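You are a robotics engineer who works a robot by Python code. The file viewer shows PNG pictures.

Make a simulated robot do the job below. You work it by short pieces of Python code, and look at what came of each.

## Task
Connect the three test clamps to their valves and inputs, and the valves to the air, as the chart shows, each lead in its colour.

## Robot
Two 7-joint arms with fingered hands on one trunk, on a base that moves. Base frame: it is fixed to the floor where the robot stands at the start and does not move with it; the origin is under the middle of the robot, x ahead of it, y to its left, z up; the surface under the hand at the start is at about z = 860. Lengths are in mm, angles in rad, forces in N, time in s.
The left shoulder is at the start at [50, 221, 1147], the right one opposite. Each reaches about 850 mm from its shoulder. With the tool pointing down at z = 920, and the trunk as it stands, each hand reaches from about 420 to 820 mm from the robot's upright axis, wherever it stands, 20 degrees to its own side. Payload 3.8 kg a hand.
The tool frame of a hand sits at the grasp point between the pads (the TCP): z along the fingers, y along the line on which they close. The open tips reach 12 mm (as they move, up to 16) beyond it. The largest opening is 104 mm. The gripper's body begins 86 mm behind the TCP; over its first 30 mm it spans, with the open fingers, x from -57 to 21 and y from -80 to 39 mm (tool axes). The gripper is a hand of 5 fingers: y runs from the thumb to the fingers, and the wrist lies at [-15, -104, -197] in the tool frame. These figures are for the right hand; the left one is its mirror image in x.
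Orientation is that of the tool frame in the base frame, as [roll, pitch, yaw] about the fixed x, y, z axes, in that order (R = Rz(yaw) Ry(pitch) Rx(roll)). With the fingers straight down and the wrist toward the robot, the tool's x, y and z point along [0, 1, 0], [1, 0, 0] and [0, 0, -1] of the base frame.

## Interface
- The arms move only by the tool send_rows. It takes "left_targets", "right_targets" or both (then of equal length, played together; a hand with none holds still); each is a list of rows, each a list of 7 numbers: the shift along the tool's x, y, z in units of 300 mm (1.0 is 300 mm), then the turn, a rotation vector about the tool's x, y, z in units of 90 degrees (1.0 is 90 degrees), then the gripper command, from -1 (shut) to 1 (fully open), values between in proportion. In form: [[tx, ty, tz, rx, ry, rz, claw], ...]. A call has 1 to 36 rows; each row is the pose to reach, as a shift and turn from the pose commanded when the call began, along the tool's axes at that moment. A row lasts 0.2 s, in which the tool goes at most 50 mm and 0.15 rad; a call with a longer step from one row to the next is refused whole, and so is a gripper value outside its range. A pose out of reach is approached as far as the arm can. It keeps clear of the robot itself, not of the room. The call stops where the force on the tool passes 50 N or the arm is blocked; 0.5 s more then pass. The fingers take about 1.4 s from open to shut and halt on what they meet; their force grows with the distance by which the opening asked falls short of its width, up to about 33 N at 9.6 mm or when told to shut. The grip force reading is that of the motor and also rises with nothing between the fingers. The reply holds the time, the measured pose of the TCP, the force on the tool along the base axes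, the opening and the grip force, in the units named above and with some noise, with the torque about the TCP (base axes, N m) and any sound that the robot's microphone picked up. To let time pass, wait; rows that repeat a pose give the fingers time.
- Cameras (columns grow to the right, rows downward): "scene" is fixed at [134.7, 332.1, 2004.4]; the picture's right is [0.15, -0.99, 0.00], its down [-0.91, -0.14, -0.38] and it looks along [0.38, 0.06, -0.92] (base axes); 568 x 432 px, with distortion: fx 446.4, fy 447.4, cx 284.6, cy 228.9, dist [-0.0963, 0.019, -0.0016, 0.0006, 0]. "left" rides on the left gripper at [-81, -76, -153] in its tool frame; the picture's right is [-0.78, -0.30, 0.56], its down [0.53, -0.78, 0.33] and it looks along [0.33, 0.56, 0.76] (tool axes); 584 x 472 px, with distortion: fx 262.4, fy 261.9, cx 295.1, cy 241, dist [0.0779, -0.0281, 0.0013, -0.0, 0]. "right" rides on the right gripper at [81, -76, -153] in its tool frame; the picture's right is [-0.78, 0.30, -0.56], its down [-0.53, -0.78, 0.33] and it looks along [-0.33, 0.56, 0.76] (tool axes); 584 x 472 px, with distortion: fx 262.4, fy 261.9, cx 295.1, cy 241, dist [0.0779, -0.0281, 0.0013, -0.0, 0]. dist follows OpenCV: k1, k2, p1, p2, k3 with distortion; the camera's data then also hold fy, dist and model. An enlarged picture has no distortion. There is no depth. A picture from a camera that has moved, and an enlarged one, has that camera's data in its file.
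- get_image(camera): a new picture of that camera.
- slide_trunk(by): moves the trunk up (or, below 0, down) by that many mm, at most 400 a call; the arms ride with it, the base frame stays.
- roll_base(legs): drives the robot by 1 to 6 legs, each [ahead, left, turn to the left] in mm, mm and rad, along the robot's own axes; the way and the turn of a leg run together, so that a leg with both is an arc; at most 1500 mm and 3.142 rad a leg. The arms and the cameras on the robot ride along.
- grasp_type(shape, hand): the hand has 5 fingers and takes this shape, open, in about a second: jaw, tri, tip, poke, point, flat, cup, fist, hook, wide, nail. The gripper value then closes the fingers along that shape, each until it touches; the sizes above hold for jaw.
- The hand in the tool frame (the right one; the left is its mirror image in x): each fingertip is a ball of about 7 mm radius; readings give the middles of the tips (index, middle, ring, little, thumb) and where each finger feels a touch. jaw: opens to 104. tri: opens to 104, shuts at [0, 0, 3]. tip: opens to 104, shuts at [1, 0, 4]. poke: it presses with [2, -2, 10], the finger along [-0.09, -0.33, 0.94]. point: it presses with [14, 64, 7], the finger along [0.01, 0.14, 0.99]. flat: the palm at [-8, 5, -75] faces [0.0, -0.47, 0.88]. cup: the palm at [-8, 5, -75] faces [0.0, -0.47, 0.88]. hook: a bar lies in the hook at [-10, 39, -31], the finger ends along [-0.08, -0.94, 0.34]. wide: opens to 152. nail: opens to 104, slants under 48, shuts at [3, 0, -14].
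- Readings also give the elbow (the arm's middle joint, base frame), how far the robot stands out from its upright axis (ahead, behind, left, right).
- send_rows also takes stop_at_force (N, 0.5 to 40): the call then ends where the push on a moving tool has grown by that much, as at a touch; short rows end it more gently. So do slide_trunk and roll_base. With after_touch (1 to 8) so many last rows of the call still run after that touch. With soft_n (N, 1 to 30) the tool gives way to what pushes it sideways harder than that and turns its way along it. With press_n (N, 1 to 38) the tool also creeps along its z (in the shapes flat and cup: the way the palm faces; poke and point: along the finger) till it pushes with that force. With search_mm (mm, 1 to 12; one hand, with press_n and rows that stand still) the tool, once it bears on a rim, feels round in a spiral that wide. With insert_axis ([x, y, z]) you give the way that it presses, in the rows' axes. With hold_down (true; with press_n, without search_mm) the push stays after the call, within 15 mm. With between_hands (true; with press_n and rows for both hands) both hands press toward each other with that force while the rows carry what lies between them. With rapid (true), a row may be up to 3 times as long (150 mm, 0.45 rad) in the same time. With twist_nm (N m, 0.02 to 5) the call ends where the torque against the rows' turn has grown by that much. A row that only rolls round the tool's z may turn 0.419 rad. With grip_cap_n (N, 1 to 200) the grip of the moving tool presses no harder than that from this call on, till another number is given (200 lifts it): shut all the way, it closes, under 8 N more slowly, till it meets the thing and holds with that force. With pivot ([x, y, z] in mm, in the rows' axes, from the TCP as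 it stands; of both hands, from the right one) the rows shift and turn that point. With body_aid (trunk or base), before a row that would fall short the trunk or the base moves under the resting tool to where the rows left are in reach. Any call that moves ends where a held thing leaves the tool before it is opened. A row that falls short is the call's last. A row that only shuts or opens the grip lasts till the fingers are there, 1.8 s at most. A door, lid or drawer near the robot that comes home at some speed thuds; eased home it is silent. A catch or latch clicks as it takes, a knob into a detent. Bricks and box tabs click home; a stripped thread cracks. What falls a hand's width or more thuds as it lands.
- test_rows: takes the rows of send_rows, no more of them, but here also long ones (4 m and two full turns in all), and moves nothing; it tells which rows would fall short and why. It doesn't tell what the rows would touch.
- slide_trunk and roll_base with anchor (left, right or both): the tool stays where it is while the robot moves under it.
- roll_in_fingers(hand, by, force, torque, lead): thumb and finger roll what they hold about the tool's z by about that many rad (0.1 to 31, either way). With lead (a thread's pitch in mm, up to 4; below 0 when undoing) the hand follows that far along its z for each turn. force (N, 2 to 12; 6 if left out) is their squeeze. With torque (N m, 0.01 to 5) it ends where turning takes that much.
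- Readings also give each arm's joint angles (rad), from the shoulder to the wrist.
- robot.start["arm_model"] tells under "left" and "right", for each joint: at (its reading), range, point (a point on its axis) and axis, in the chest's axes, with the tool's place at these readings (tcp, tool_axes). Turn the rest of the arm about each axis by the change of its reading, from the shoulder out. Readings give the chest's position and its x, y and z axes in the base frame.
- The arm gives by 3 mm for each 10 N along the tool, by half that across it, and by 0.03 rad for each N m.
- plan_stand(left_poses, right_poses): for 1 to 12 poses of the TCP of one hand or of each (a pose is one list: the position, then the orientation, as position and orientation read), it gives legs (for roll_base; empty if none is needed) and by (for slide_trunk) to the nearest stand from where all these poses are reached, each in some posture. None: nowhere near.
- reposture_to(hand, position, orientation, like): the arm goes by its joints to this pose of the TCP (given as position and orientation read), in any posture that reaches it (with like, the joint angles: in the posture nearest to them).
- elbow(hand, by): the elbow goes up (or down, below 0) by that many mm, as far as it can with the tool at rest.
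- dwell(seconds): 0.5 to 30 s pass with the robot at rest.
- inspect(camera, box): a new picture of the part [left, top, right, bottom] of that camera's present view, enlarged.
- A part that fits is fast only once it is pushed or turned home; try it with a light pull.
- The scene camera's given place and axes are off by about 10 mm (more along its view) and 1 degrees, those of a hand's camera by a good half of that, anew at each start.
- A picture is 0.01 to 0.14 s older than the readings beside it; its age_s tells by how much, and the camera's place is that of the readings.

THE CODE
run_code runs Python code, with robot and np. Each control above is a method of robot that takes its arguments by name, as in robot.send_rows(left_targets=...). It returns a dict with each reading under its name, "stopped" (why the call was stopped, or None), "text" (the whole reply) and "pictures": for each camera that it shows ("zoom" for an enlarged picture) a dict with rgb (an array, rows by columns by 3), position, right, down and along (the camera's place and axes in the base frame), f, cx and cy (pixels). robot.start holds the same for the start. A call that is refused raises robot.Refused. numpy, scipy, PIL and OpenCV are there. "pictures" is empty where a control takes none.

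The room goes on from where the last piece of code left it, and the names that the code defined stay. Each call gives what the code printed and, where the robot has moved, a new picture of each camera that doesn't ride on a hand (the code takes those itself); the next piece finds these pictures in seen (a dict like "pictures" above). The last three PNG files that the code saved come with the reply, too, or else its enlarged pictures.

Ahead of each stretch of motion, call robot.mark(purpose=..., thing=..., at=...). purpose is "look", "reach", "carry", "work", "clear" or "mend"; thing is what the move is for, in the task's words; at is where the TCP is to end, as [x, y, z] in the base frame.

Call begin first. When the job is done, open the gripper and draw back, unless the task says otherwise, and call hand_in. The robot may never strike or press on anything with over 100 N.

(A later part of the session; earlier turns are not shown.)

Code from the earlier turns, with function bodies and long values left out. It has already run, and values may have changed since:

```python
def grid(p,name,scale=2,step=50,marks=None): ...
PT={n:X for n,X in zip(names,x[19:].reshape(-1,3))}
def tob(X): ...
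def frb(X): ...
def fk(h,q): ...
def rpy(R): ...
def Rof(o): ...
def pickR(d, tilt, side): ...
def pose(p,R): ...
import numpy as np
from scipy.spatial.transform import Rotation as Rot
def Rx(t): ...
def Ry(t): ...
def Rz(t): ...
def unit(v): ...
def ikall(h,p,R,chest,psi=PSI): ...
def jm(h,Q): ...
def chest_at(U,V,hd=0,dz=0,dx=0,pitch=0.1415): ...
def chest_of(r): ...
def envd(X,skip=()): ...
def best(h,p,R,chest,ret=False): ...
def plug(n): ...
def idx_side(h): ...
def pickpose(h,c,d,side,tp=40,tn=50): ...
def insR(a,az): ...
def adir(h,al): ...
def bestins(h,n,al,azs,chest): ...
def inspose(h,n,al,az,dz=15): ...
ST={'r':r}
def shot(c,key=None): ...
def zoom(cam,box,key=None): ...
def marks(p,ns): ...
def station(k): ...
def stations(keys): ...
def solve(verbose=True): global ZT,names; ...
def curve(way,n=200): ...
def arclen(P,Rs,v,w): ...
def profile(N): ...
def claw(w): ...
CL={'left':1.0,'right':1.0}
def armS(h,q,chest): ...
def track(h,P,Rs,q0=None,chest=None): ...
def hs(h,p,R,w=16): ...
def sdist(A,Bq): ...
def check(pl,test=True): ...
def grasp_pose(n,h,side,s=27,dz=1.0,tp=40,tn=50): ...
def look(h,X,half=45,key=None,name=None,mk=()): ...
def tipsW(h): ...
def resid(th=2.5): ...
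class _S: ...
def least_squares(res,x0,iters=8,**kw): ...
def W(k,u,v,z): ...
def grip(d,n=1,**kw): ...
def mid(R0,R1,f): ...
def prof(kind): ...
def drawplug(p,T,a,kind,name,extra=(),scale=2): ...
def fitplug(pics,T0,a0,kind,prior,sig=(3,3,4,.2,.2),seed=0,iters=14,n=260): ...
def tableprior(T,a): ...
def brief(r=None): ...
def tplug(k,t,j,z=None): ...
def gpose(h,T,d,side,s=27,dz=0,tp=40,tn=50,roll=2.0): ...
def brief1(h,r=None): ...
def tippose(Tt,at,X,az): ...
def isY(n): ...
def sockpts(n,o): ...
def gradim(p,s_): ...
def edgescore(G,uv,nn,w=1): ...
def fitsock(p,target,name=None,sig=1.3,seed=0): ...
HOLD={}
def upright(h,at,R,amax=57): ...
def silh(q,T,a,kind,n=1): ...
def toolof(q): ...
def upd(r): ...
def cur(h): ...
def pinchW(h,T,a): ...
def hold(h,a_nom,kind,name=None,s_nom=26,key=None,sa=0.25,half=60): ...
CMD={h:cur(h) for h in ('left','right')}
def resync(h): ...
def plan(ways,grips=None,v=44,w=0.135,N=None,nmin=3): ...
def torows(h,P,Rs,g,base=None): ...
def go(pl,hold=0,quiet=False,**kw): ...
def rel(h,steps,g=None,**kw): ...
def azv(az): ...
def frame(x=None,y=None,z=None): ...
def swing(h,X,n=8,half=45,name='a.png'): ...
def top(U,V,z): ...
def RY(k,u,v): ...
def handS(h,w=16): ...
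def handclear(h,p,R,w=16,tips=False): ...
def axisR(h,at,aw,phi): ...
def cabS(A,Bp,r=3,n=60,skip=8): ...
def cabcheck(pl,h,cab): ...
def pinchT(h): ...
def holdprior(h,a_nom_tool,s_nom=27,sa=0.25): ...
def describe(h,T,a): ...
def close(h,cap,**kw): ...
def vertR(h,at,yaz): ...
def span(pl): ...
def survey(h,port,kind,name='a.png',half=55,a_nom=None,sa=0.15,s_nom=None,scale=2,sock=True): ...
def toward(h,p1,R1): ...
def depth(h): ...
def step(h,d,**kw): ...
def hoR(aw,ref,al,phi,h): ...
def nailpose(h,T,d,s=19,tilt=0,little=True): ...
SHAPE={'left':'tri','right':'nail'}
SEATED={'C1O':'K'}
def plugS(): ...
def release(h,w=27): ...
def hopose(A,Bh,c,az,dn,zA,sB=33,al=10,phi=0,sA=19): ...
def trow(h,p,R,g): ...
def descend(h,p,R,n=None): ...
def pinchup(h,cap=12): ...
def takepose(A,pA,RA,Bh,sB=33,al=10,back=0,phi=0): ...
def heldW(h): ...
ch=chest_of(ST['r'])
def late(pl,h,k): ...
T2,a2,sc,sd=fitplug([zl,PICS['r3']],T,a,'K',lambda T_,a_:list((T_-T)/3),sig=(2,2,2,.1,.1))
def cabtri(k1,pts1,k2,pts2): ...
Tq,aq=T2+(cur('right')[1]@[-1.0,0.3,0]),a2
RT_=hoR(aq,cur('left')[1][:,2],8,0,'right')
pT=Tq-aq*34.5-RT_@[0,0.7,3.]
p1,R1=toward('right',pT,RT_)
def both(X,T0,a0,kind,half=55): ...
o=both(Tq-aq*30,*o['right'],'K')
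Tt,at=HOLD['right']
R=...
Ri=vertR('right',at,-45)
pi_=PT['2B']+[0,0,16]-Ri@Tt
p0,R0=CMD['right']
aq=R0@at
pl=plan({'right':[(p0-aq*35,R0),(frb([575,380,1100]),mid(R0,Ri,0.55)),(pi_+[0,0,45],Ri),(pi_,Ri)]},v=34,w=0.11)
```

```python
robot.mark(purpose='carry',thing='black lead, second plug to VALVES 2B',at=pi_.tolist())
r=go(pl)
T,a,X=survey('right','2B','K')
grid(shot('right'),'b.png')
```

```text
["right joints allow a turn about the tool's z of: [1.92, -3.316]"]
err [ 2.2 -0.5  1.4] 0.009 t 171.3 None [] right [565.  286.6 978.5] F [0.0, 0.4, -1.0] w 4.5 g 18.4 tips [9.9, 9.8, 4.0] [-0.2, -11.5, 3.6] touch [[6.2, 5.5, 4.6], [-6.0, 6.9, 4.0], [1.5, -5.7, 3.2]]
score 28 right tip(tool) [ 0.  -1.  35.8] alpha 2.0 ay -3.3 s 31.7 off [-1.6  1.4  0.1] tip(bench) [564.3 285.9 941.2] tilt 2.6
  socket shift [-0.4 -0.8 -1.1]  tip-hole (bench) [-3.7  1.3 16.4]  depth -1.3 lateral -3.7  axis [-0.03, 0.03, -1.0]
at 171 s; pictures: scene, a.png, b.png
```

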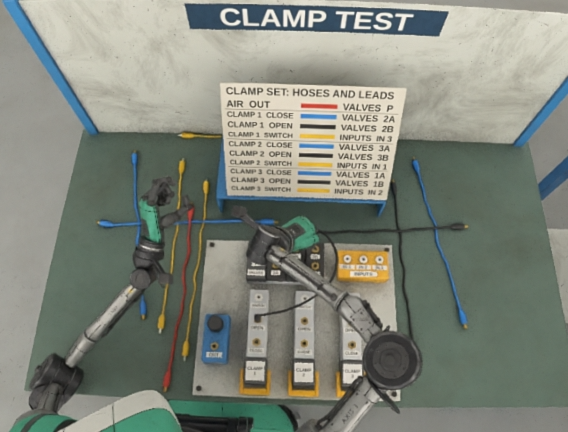

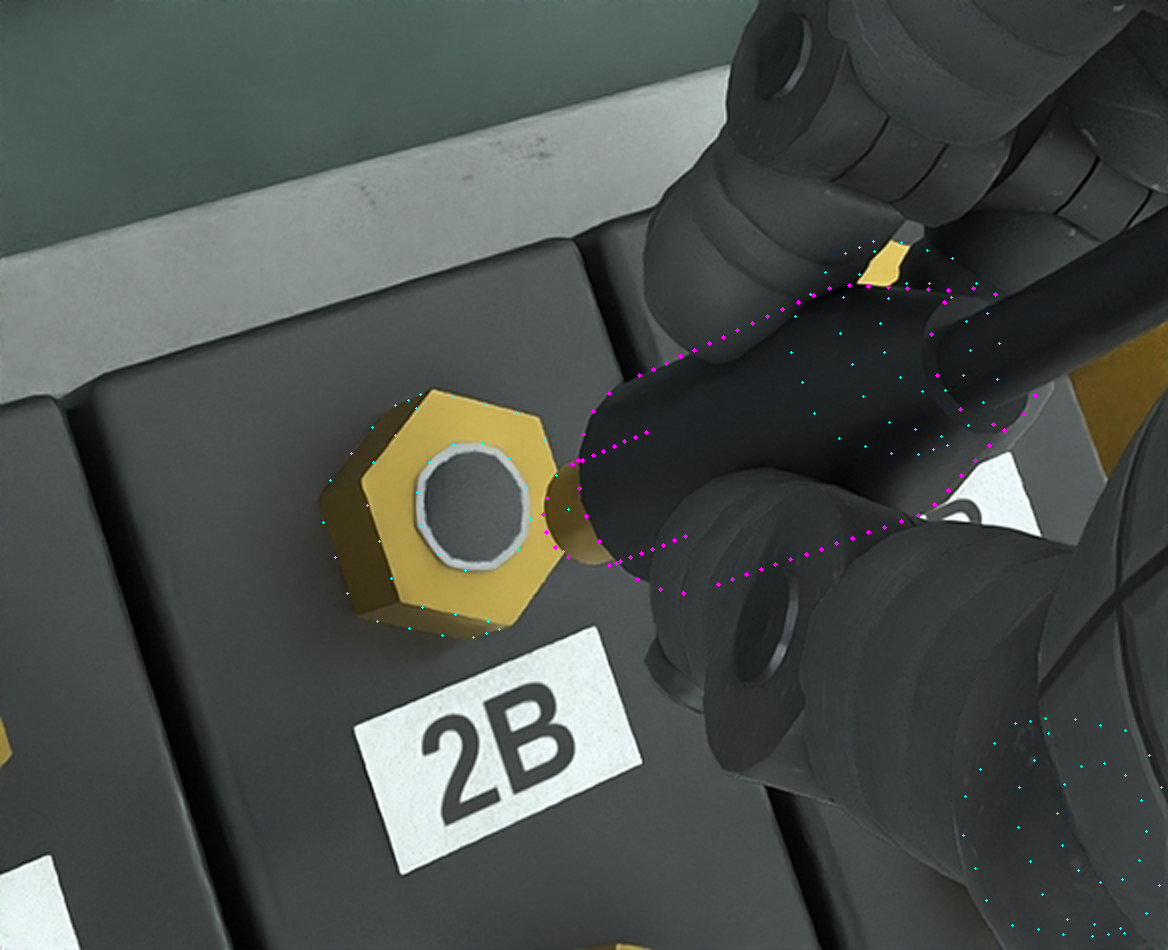

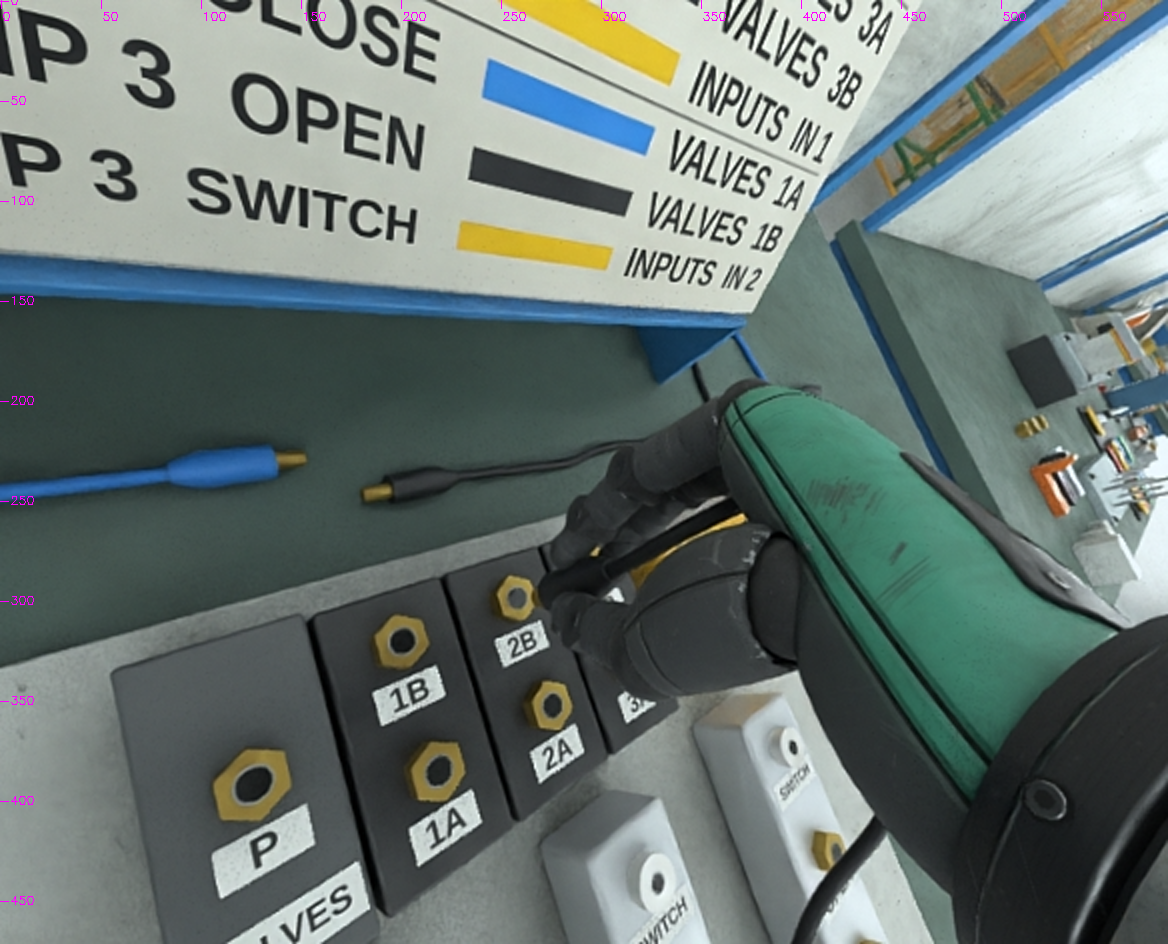

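```python
def heard(r): return [l for l in r['text'].split('\n') if l.startswith('heard')]
def start_in(h,T,a,X,dz=3.5,fix=0.6):
    p,R=cur(h); Tt,at=HOLD[h]; R1=mid(R,upright(h,at,R,80),fix); p1=X-R1@Tt
    pc,Rc=toward(h,p1,R1); h0=(T-X)[2]
    zs=[h0*0.7,h0*0.4,3,0.5,-dz/2,-dz,-dz]; f=[0.6,1,1,1,1,1,1]
    p0,R0=CMD[h]; P=np.array([np.r_[(p0+(pc-p0)*k)[:2],pc[2]+z] for z,k in zip(zs,f)])
    r=upd(robot.send_rows(**{h+'_targets':torows(h,P,Rot.from_matrix([mid(R0,Rc,k) for k in f]),np.full(len(P),CL[h]))})); CMD[h]=(P[-1],Rc)
    print('tip',depth(h),'F',tob(r[h+'_ft_force']),r['stopped'],heard(r)); return r
robot.mark(purpose='work',thing='black lead, second plug into VALVES 2B',at=(X-[0,0,13.4]-cur('right')[1]@HOLD['right'][0]).tolist())
r=start_in('right',T,a,X)
z=look('right',X,50,'i1','a.png')
```

```text
tip [2.  1.6 0.2] F [ 0.6 -0.4  4.9] None []
at 173 s; pictures: scene, a.png
```

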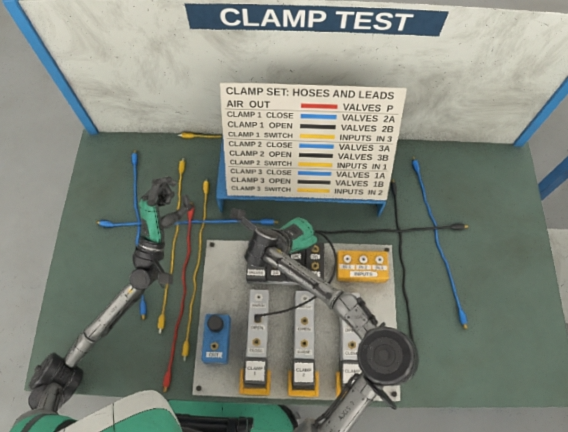

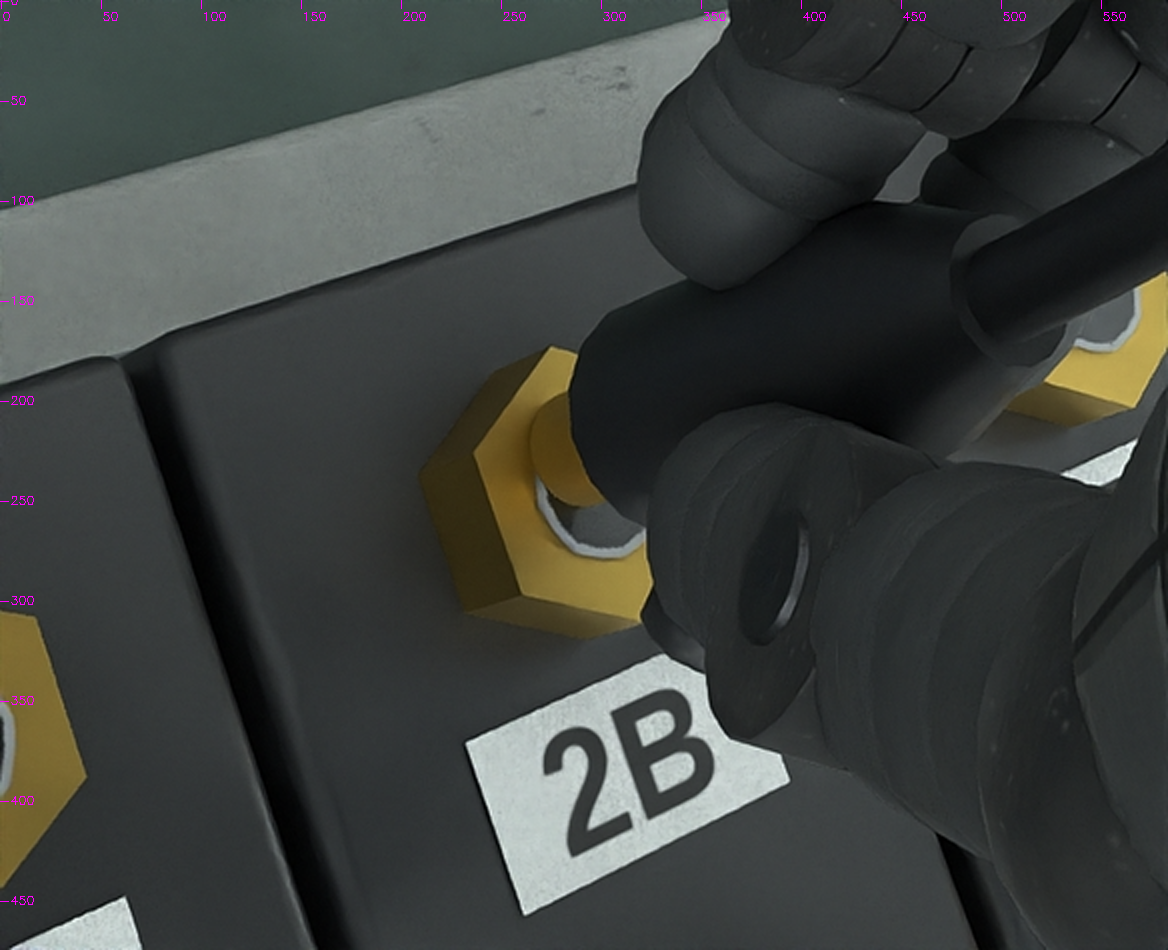

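```python
e=W('i1',581,447,X[2]+1)-W('i1',597,497,X[2]); print(tob(e))
def settle(h,goal,tol=0.6,n=3):
    """bring the held tip to goal (measured), by small corrections"""
    for i in range(n):
        p,R=cur(h); e=goal-(p+R@HOLD[h][0])
        if np.linalg.norm(e[:2])<tol and abs(e[2])<1.5: break
        P=CMD[h][0]+e; r=upd(robot.send_rows(**{h+'_targets':torows(h,np.array([P]),Rot.from_matrix([CMD[h][1]]),np.full(1,CL[h]))})); CMD[h]=(P,CMD[h][1]); print('tip',depth(h),'F',tob(r[h+'_ft_force']))
p0,R0=CMD['right']; P=np.array([p0+[0,0,5],p0+[0,0,6]-e*[1,1,0]*0.85])
r=upd(robot.send_rows(right_targets=torows('right',P,Rot.from_matrix([R0]*2),np.full(2,-1.)))); CMD['right']=(P[-1],R0); print('tip',depth('right'),'F',tob(r['right_ft_force']))
z=look('right',X,50,'i1'); T,a=heldW('right'); drawplug(z,T,a,'K','a.png',[X])
```

```text
[3.6 0.5 1. ]
tip [-1.1  0.9  4.1] F [-0.   0.5  0.3]
at 174 s; pictures: scene, a.png
```

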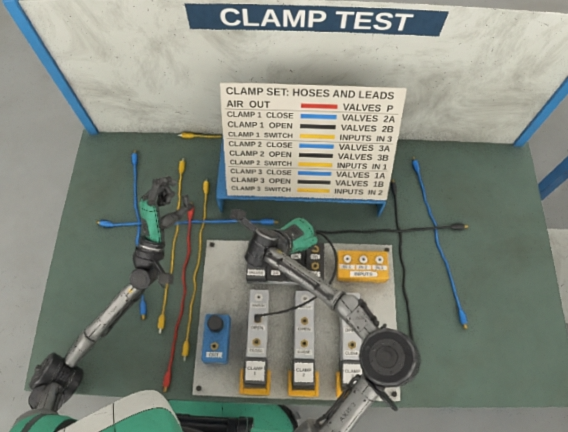

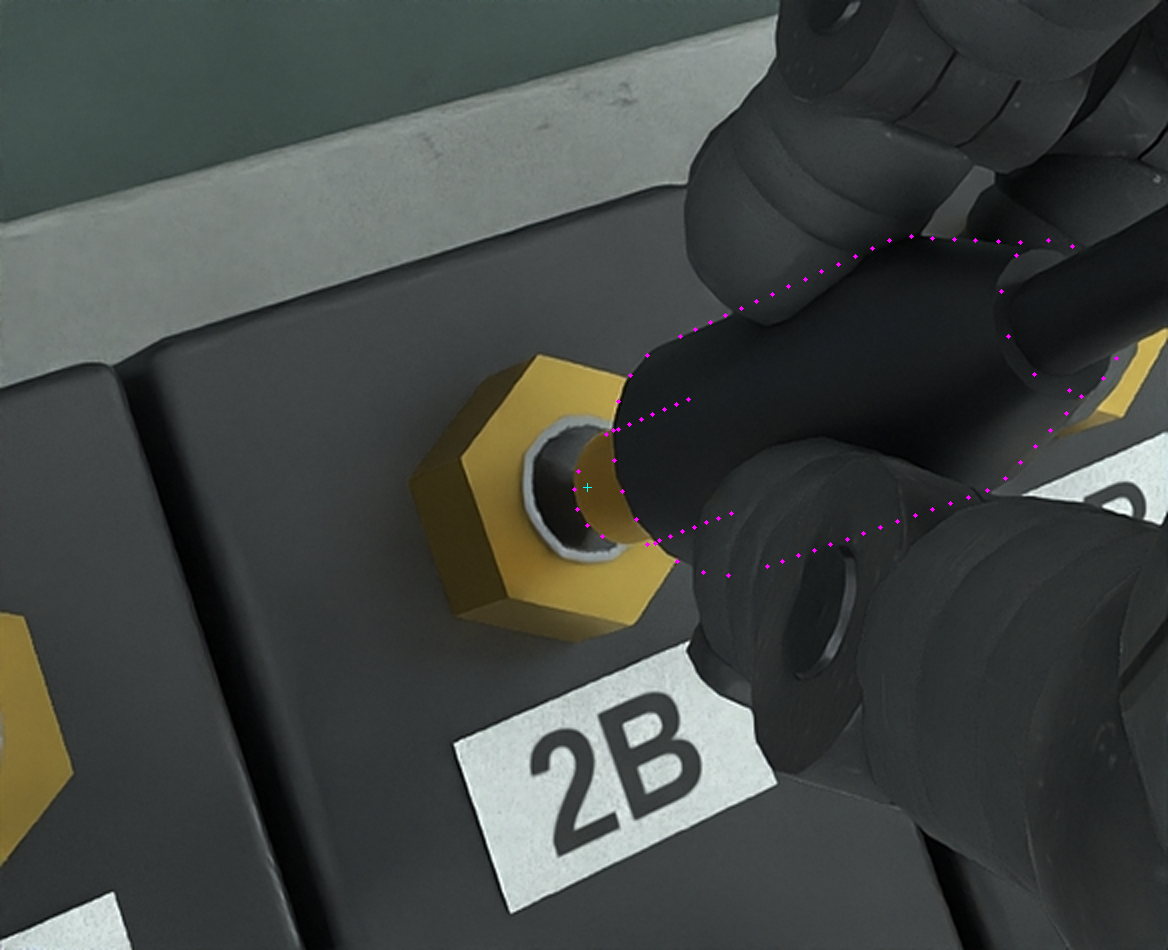

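```python
r=step('right',[0,0,-4]); r=step('right',[0,0,-4])
z=look('right',X,50,'i1'); T,a=heldW('right'); drawplug(z,T,a,'K','a.png',[X])
```

```text
tip [-1.1  0.3 -1.3] F [-0.1  1.9 -0.6] g 18.3 None [] [[6.3, 5.9, 4.0], [-5.5, 7.0, 3.2], [0.7, -5.8, 2.6]]
tip [-0.7  0.4 -4.5] F [ 0.2 -0.   3.5] g 17.9 None [] [[5.7, 5.8, 4.2], [-6.5, 7.1, 5.0], [1.7, -5.6, 3.3]]
at 176 s; pictures: scene, a.png
```

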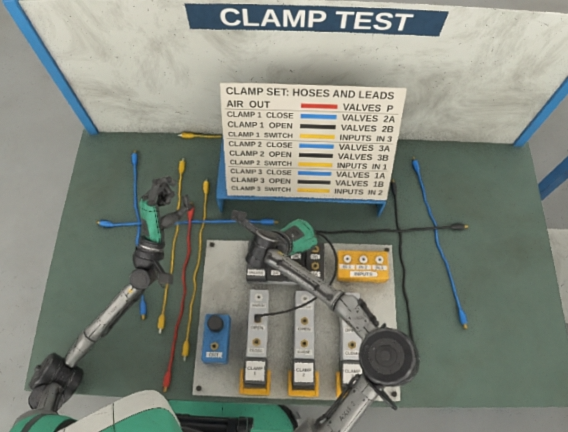

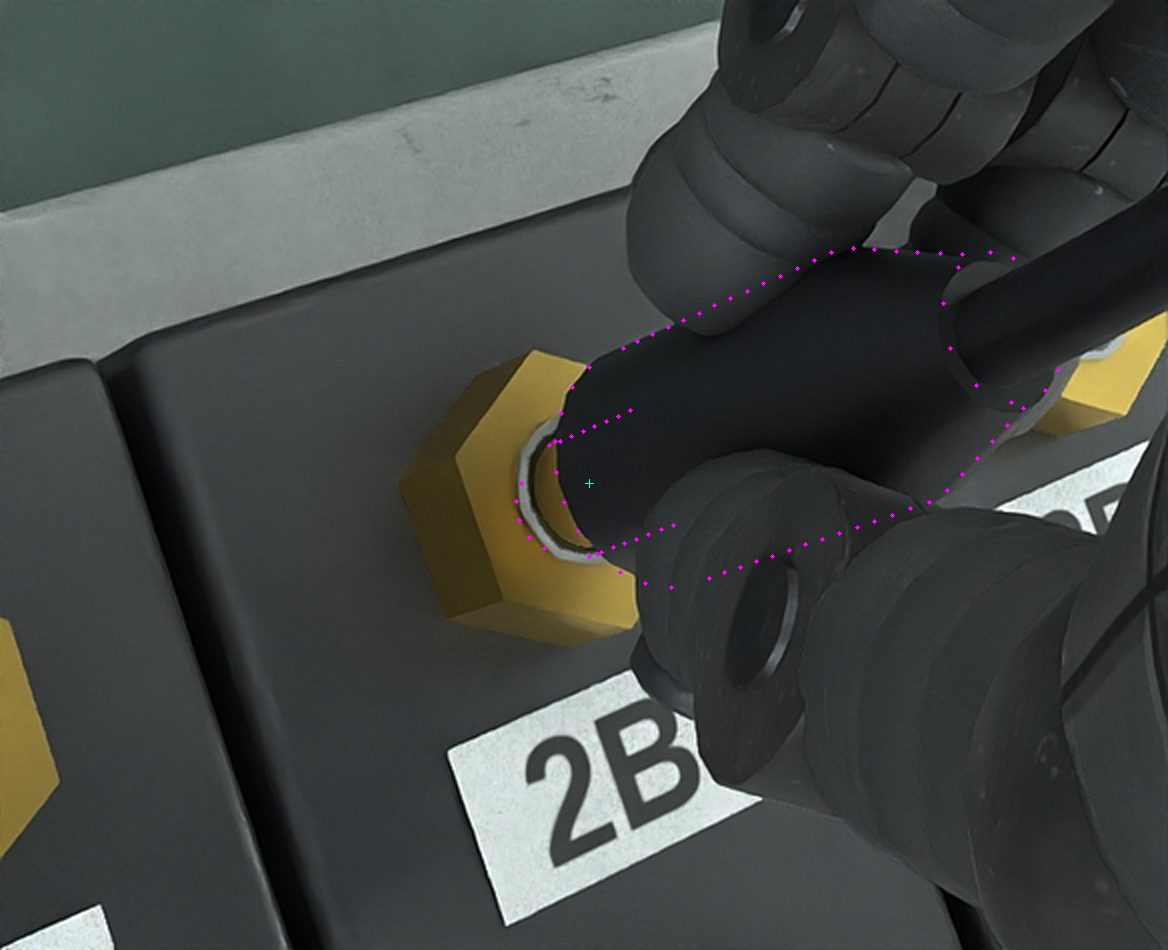

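```python
def push(h,dist,n=None):
    n=n or int(np.ceil(dist/2.5)); p,R=CMD[h]; P=p-np.outer(np.r_[np.arange(1,n+1)/n,1],[0,0,dist])
    r=upd(robot.send_rows(**{h+'_targets':torows(h,P,Rot.from_matrix([R]*len(P)),np.full(len(P),CL[h]))},stop_at_force=24)); CMD[h]=(P[-1],R)
    if r['stopped']: resync(h)
    print('tip',depth(h),'F',tob(r[h+'_ft_force']),r['stopped'],heard(r)); return r
r=push('right',12.5)
if not heard(r) and r['right_ft_force'][2]<20: r=push('right',2.5)
z=look('right',X,50,'i1'); T,a=heldW('right'); drawplug(z,T,a,'K','a.png',[X])
```

```text
tip [-0.6 -0.3 -9.1] F [-0.4  1.3 12. ] None []
tip [ -0.7   0.3 -13. ] F [ 0.4 -0.3  9.6] None ['heard: snap']
at 178 s; pictures: scene, a.png
```

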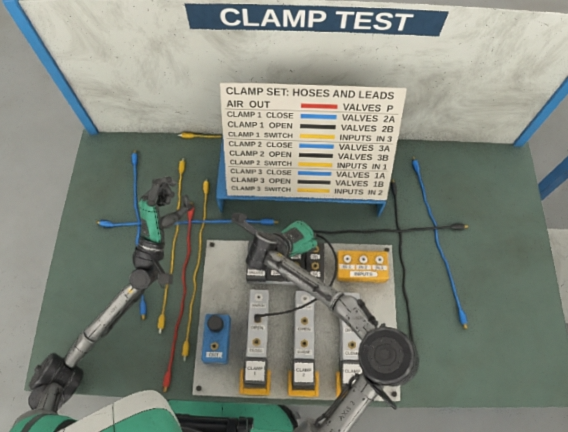

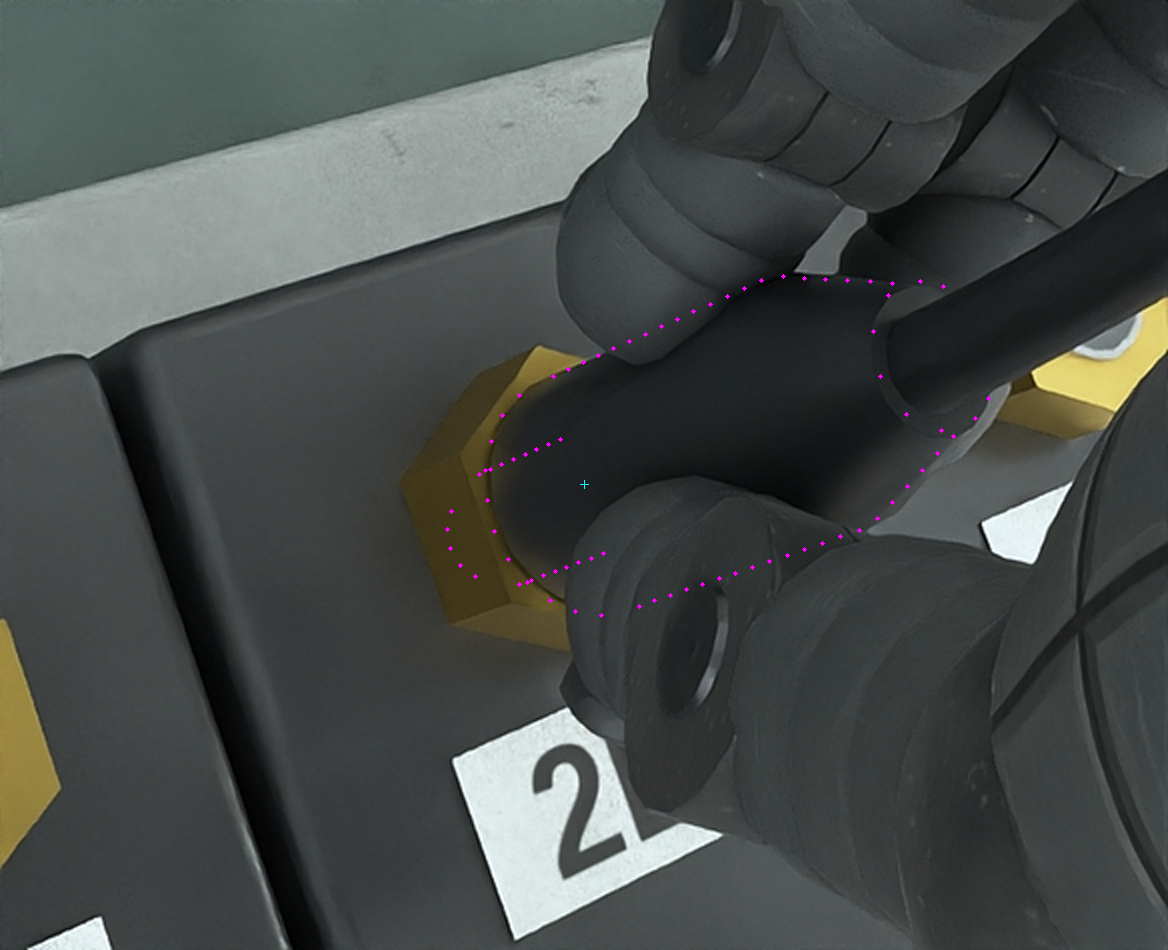

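```python
SEATED['2B']='K'
def finish(h,port,up=60,back=7.0,side=(0,0,0)):
    p,R=CMD[h]; P=p+np.outer([0.6,1,1],[0,0,back]); r=upd(robot.send_rows(**{h+'_targets':torows(h,P,Rot.from_matrix([R]*3),np.full(3,CL[h]))})); CMD[h]=(P[-1],R)
    print('pull: tip',depth(h),'F',tob(r[h+'_ft_force']),heard(r))
    robot.mark(purpose='clear',thing='plug in '+port,at=(cur(h)[0]+[0,0,up]+side).tolist())
    release(h,28)
    r=rel(h,[np.array([0,0,up*f])+np.array(side)*g for f,g in ((.12,0),(.38,0.05),(.72,.5),(1,1))]); return r
r=finish('right','2B')
grid(shot('right'),'a.png'); z=zoom('scene',[190,200,400,360],'s1'); grid(z,'b.png')
```

```text
pull: tip [ -2.5   0.3 -13.4] F [1.8 0.2 0.5] []
t 179.7 None [] right [565.7 286.1 949.2] F [-0.6, 1.1, -0.4] w 30.8 g 0.0 tips [9.4, 21.4, 4.4] [0.6, -22.3, 2.6] touch []
["right joints allow a turn about the tool's z of: [1.745, -3.142]"]
err [ 3.4 -1.4  3.7] 0.011 t 181.1 None [] right [ 564.6  284.6 1006.7] F [-1.5, 0.3, -2.9] w 28.8 g 0.0 tips [9.4, 21.4, 4.4] [0.6, -22.3, 2.6] touch []
   moved [-1.2  0.2 57.7]
at 181 s; pictures: scene, a.png, b.png
```

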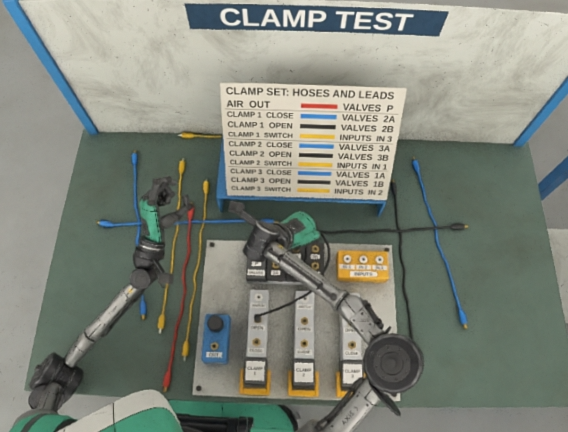

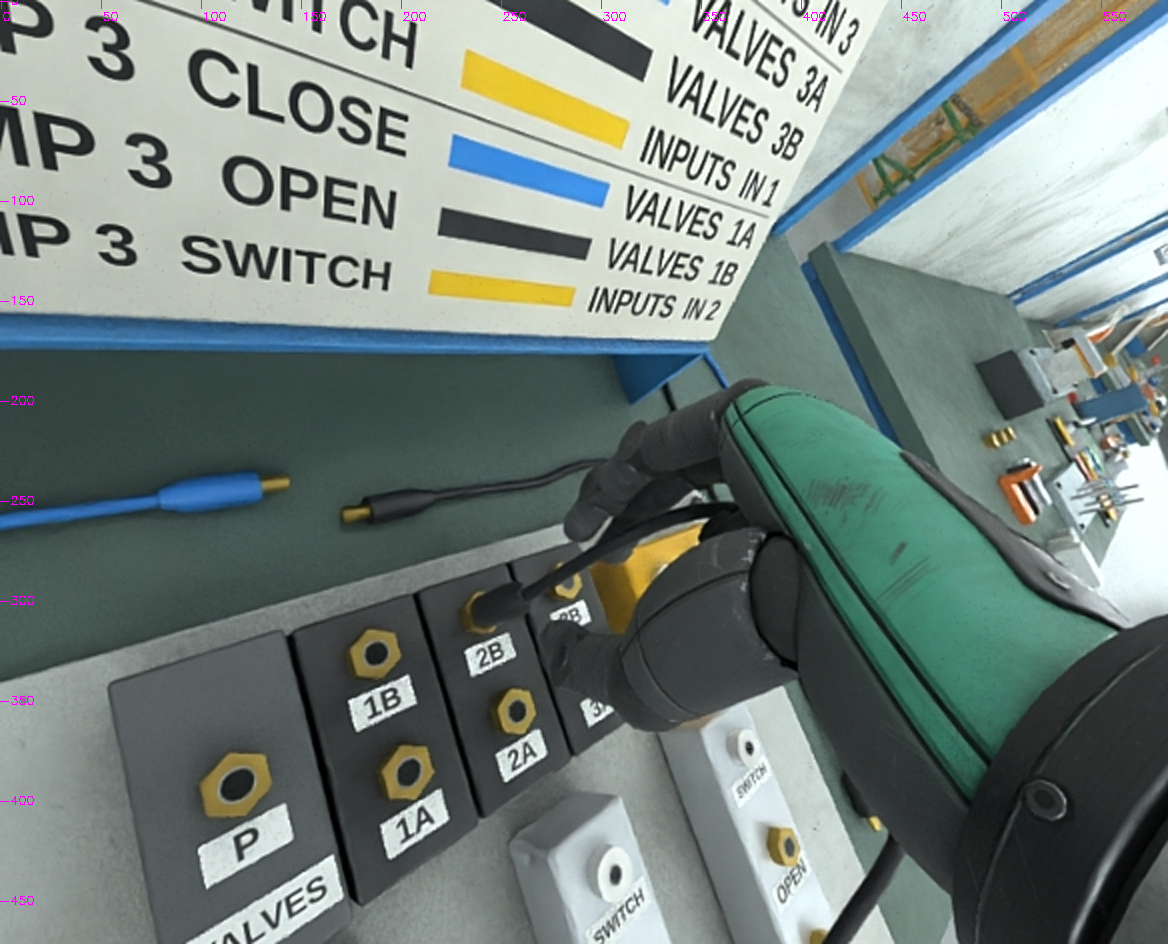

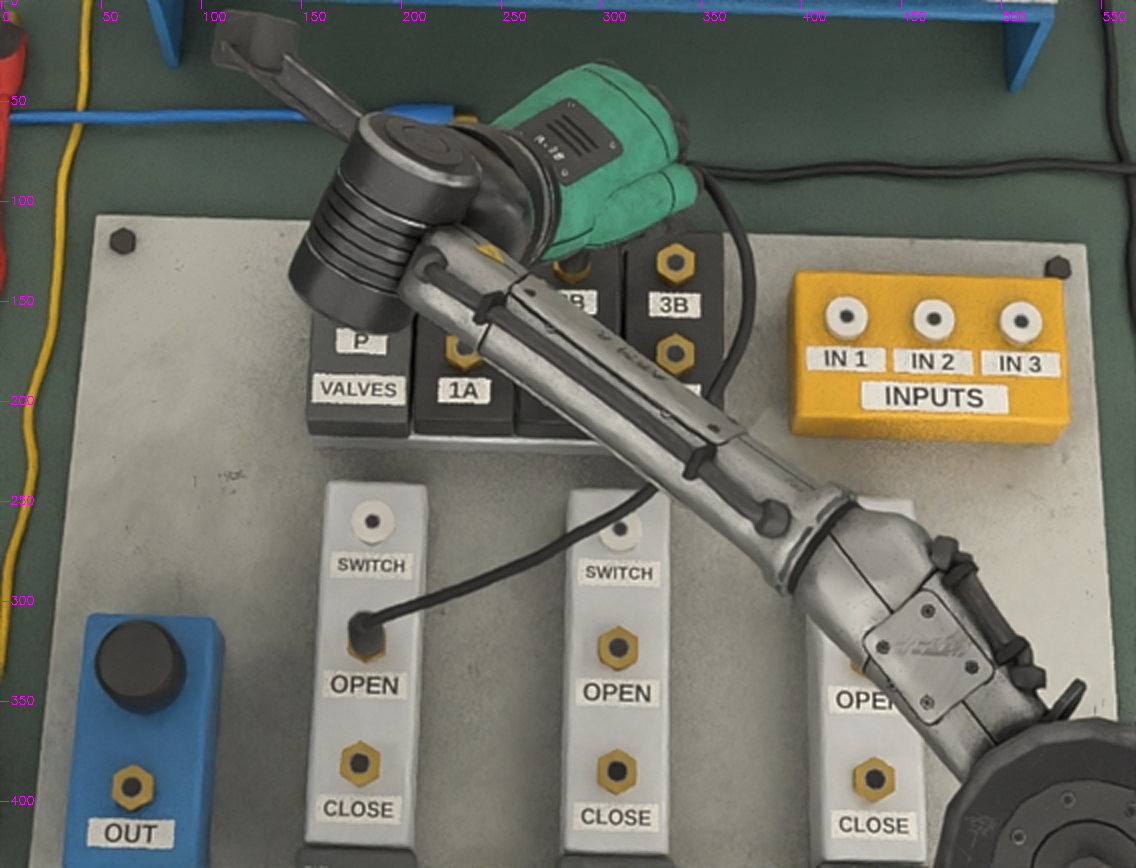

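```python
pL=shot('left','l5'); grid(pL,'a.png',marks=marks(pL,[cur('right')[0]]))
z=look('right',cur('right')[0]+cur('right')[1]@[-15,10,-30],110,'r6','b.png')
z=zoom('scene',[280,200,350,253],'s1'); grid(z,'c.png')
print(ST['r']['right_fingertips'],ST['r'].get('right_touch'))
```

```text
[[9.4, 21.4, 4.4], [-7.9, 21.6, 4.0], [-26.0, -7.4, -56.8], [-35.8, -9.6, -61.9], [0.6, -22.3, 2.6]] None
at 181 s; pictures: a.png, b.png, c.png
```

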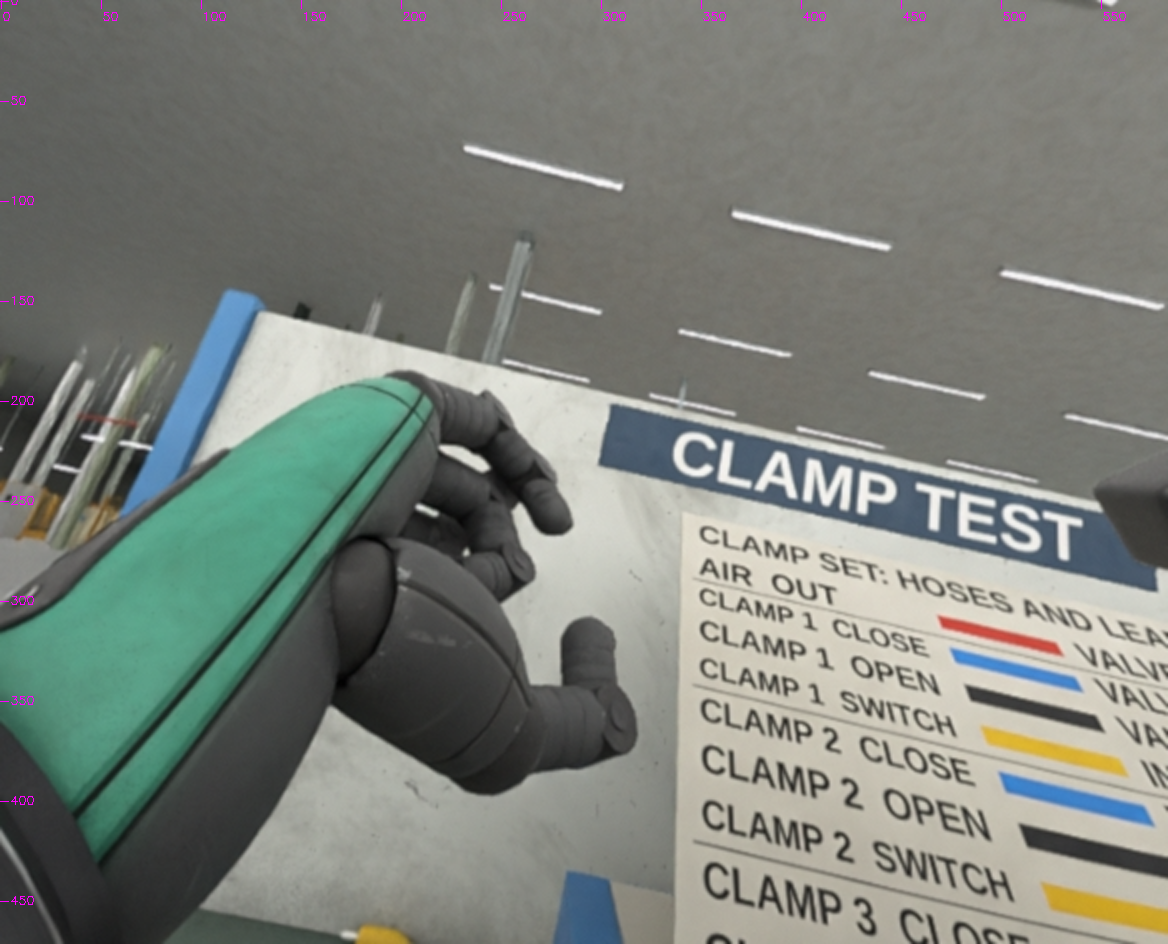

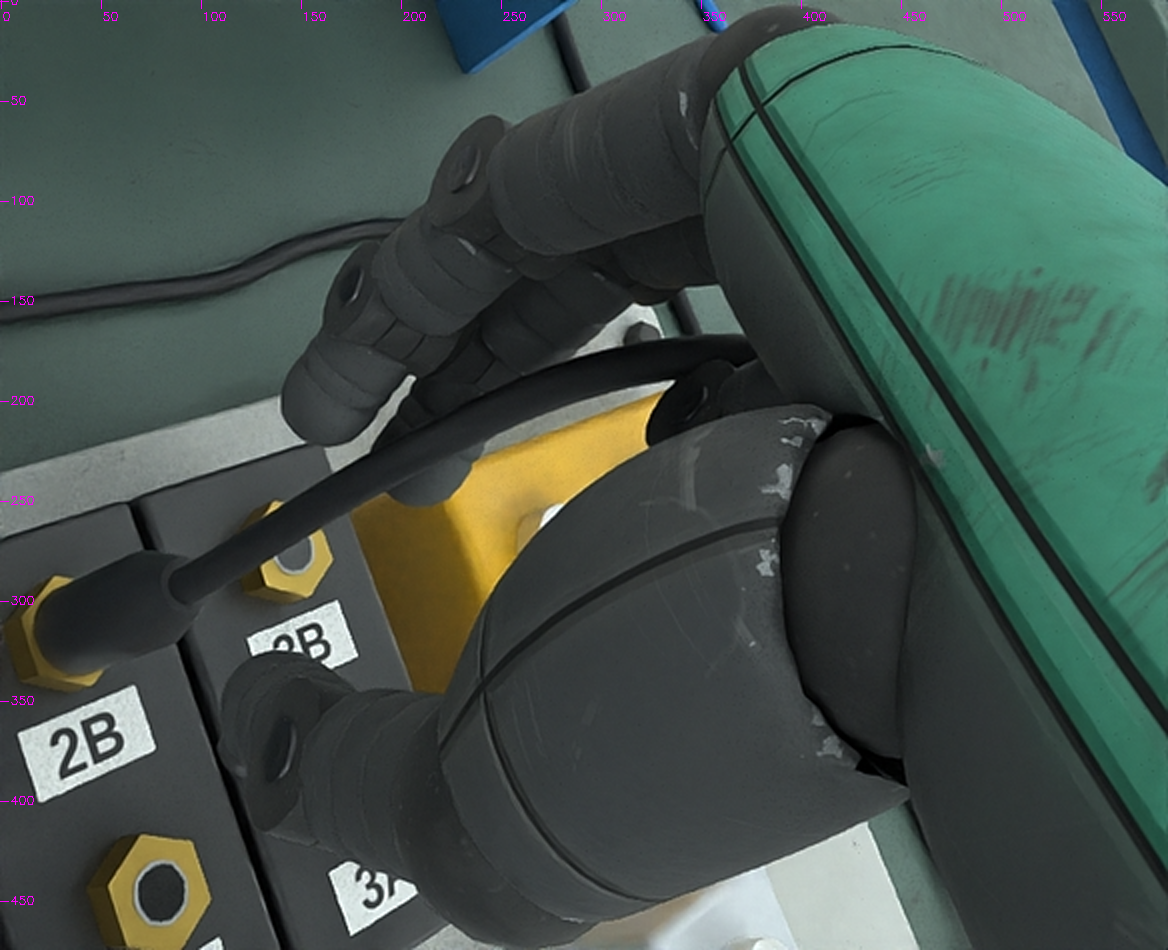

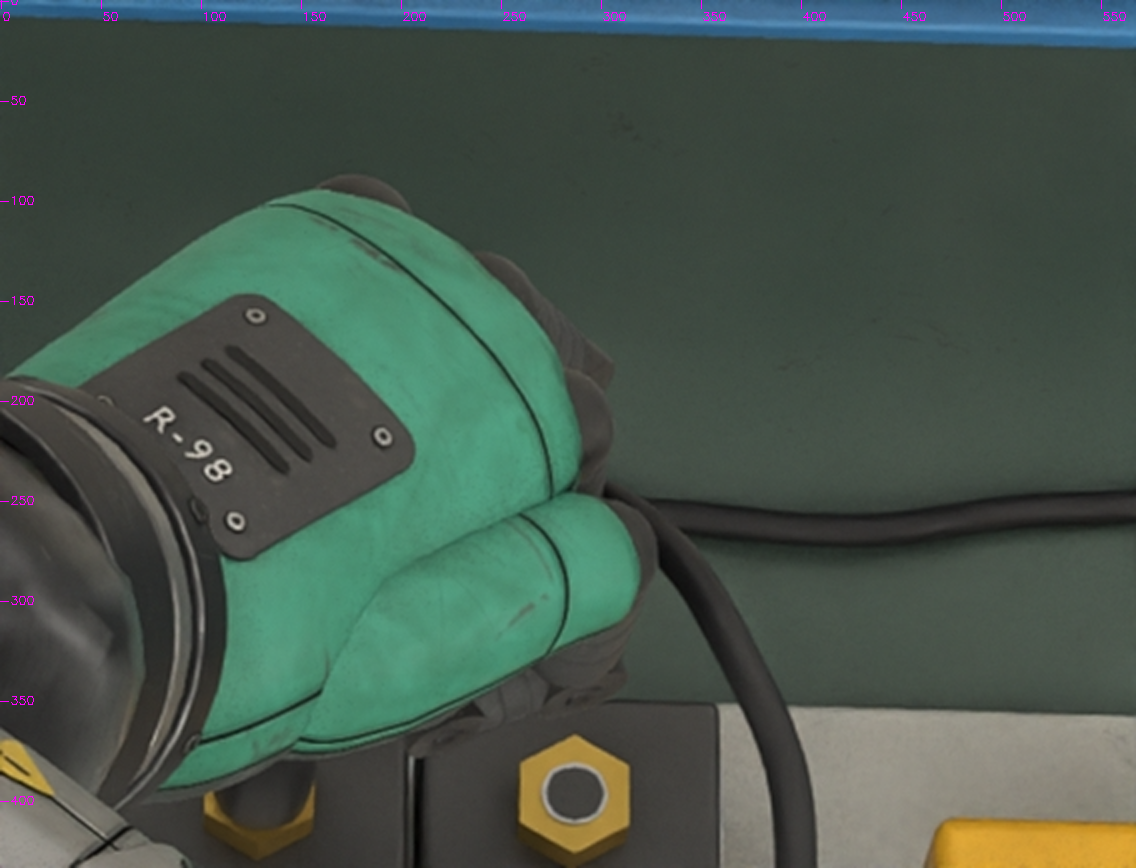

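```python
z=zoom('scene',[90,130,240,244],'s2'); grid(z,'a.png')
z=zoom('scene',[110,280,260,394],'s3'); grid(z,'b.png')
for n in ['Rn','Rf','BVn','BVf','Y1n','Y1f','Y2n','Y2f','BHl','BHr','KHl','KHr','KVn','KVf','BRn','BRf']:
    c,d=plug(n); print(n,tob(PT[n+'_t']),round(np.degrees(np.arctan2(*tob(d)[[1,0]]))),end=' | ')
print()
SHAPE['left']='nail'
def pk_(h,n,s=20):
    c,d=plug(n); return nailpose(h,PT[n+'_t'],d,s,0)
for n in ['Rn','BHl','Y1n','BVn','Y2n','Rf','Y2f','Y1f','BVf']:
    p,R=pk_('left',n); print(n,handclear('left',p,R,24))
    for V in (330,430,530,630,730): print('   V',V,[round(float(best('left',p,R,chest_at(0,V,hd))),2) for hd in (-0.9,-0.6,-0.3,0,0.2,0.4,0.6,0.8)])
```

```text
Rn [204.8 596.4 868.2] 179 | Rf [718.3 582.5 868.3] -4 | BVn [382.1 673.6 868.4] -171 | BVf [886.4 775.2 868.3] 10 | Y1n [348.6 625.2 868.4] -180 | Y1f [861.7 623.8 868.3] 0 | Y2n [275.1 555.6 868.1] 178 | Y2f [788.8 550.5 868.3] 0 | BHl [667.3 854.8 868.1] 80 | BHr [642.9 342.  868.5] -90 | KHl [642.3 314.9 867.9] 90 | KHr [ 666.5 -199.1  868.3] -88 | KVn [295.8 -17.4 868.3] -177 | KVf [809.8   6.7 868.5] 5 | BRn [ 380.4 -158.2  868.2] -169 | BRf [885.4 -62.1 868.4] 11 | 
Rn (13.1, 'table', [-2.0, -43.0, -30.0])
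   V 330 [-1.0, -1.0, -1.0, -1.0, -1.0, 0.07, 0.21, 0.35]
   V 430 [-1.0, -1.0, -1.0, -1.0, 0.1, 0.21, 0.21, 0.04]
   V 530 [-1.0, -1.0, 0.07, 0.22, 0.11, -0.08, -0.35, -1.0]
   V 630 [0.02, 0.22, 0.41, 0.22, -0.02, -1.0, -1.0, -1.0]
   V 730 [0.37, 0.43, 0.2, -1.0, -1.0, -1.0, -1.0, -1.0]
BHl (13.1, 'table', [-2.0, -43.0, -30.0])
   V 330 [0.61, 0.73, 0.64, 0.22, -1.0, -1.0, -1.0, -1.0]
   V 430 [0.8, 0.72, 1.01, 0.7, 0.32, -1.0, -1.0, -1.0]
   V 530 [0.71, 0.7, 0.95, 0.92, 0.61, -0.04, -1.0, -1.0]
   V 630 [0.56, 0.65, 0.85, 1.0, 0.7, 0.23, -1.0, -1.0]
   V 730 [0.47, 0.61, 0.86, 0.94, 0.58, 0.12, -1.0, -1.0]
Y1n (13.1, 'table', [-2.0, -43.0, -30.0])
   V 330 [-1.0, -1.0, 0.02, 0.24, 0.3, 0.38, 0.44, 0.35]
   V 430 [-1.0, -1.0, 0.1, 0.32, 0.37, 0.39, 0.31, 0.18]
   V 530 [-1.0, 0.05, 0.29, 0.37, 0.4, 0.24, 0.11, -1.0]
   V 630 [0.08, 0.31, 0.38, 0.31, 0.17, 0.0, -1.0, -1.0]
   V 730 [0.34, 0.36, 0.34, 0.08, -1.0, -1.0, -1.0, -1.0]
BVn (13.1, 'table', [-2.0, -43.0, -30.0])
   V 330 [0.04, 0.06, 0.2, 0.32, 0.32, 0.39, 0.42, 0.33]
   V 430 [-1.0, 0.01, 0.21, 0.26, 0.32, 0.38, 0.34, 0.16]
   V 530 [-1.0, 0.1, 0.28, 0.34, 0.36, 0.31, 0.14, -1.0]
   V 630 [0.07, 0.24, 0.32, 0.38, 0.26, 0.08, -1.0, -1.0]
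   V 730 [0.32, 0.36, 0.35, 0.19, -1.0, -1.0, -1.0, -1.0]
Y2n (-10.9, 'air', [-2.0, -50.0, -48.0])
   V 330 [-1.0, -1.0, -1.0, 0.05, 0.2, 0.35, 0.42, 0.32]
   V 430 [-1.0, -1.0, 0.02, 0.24, 0.38, 0.35, 0.23, 0.11]
   V 530 [-1.0, 0.08, 0.3, 0.37, 0.25, 0.12, -1.0, -1.0]
   V 630 [0.18, 0.41, 0.38, 0.16, -1.0, -1.0, -1.0, -1.0]
   V 730 [0.42, 0.4, 0.15, -1.0, -1.0, -1.0, -1.0, -1.0]
Rf (13.1, 'table', [-2.0, -43.0, -30.0])
   V 330 [0.52, 0.38, -1.0, -1.0, -1.0, -1.0, -1.0, -1.0]
   V 430 [0.79, 0.64, 0.03, -1.0, -1.0, -1.0, -1.0, -1.0]
   V 530 [0.89, 0.71, 0.08, -1.0, -1.0, -1.0, -1.0, -1.0]
   V 630 [0.95, 0.65, -1.0, -1.0, -1.0, -1.0, -1.0, -1.0]
   V 730 [0.85, 0.41, -1.0, -1.0, -1.0, -1.0, -1.0, -1.0]
Y2f (0.7, 'riser', [-5.0, 44.0, -46.0])
   V 330 [-1.0, -1.0, -1.0, -1.0, -1.0, -1.0, -1.0, -1.0]
   V 430 [0.34, -1.0, -1.0, -1.0, -1.0, -1.0, -1.0, -1.0]
   V 530 [0.49, -1.0, -1.0, -1.0, -1.0, -1.0, -1.0, -1.0]
   V 630 [0.45, -1.0, -1.0, -1.0, -1.0, -1.0, -1.0, -1.0]
   V 730 [0.16, -1.0, -1.0, -1.0, -1.0, -1.0, -1.0, -1.0]
Y1f (13.1, 'table', [-2.0, -43.0, -30.0])
   V 330 [-1.0, -1.0, -1.0, -1.0, -1.0, -1.0, -1.0, -1.0]
   V 430 [-1.0, -1.0, -1.0, -1.0, -1.0, -1.0, -1.0, -1.0]
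   V 530 [-1.0, -1.0, -1.0, -1.0, -1.0, -1.0, -1.0, -1.0]
   V 630 [-1.0, -1.0, -1.0, -1.0, -1.0, -1.0, -1.0, -1.0]
   V 730 [-1.0, -1.0, -1.0, -1.0, -1.0, -1.0, -1.0, -1.0]
BVf (13.1, 'table', [-2.0, -43.0, -30.0])
   V 330 [-1.0, -1.0, -1.0, -1.0, -1.0, -1.0, -1.0, -1.0]
   V 430 [-1.0, -1.0, -1.0, -1.0, -1.0, -1.0, -1.0, -1.0]
   V 530 [-1.0, -1.0, -1.0, -1.0, -1.0, -1.0, -1.0, -1.0]
   V 630 [-1.0, -1.0, -1.0, -1.0, -1.0, -1.0, -1.0, -1.0]
   V 730 [-1.0, -1.0, -1.0, -1.0, -1.0, -1.0, -1.0, -1.0]
at 181 s; pictures: a.png, b.png
```

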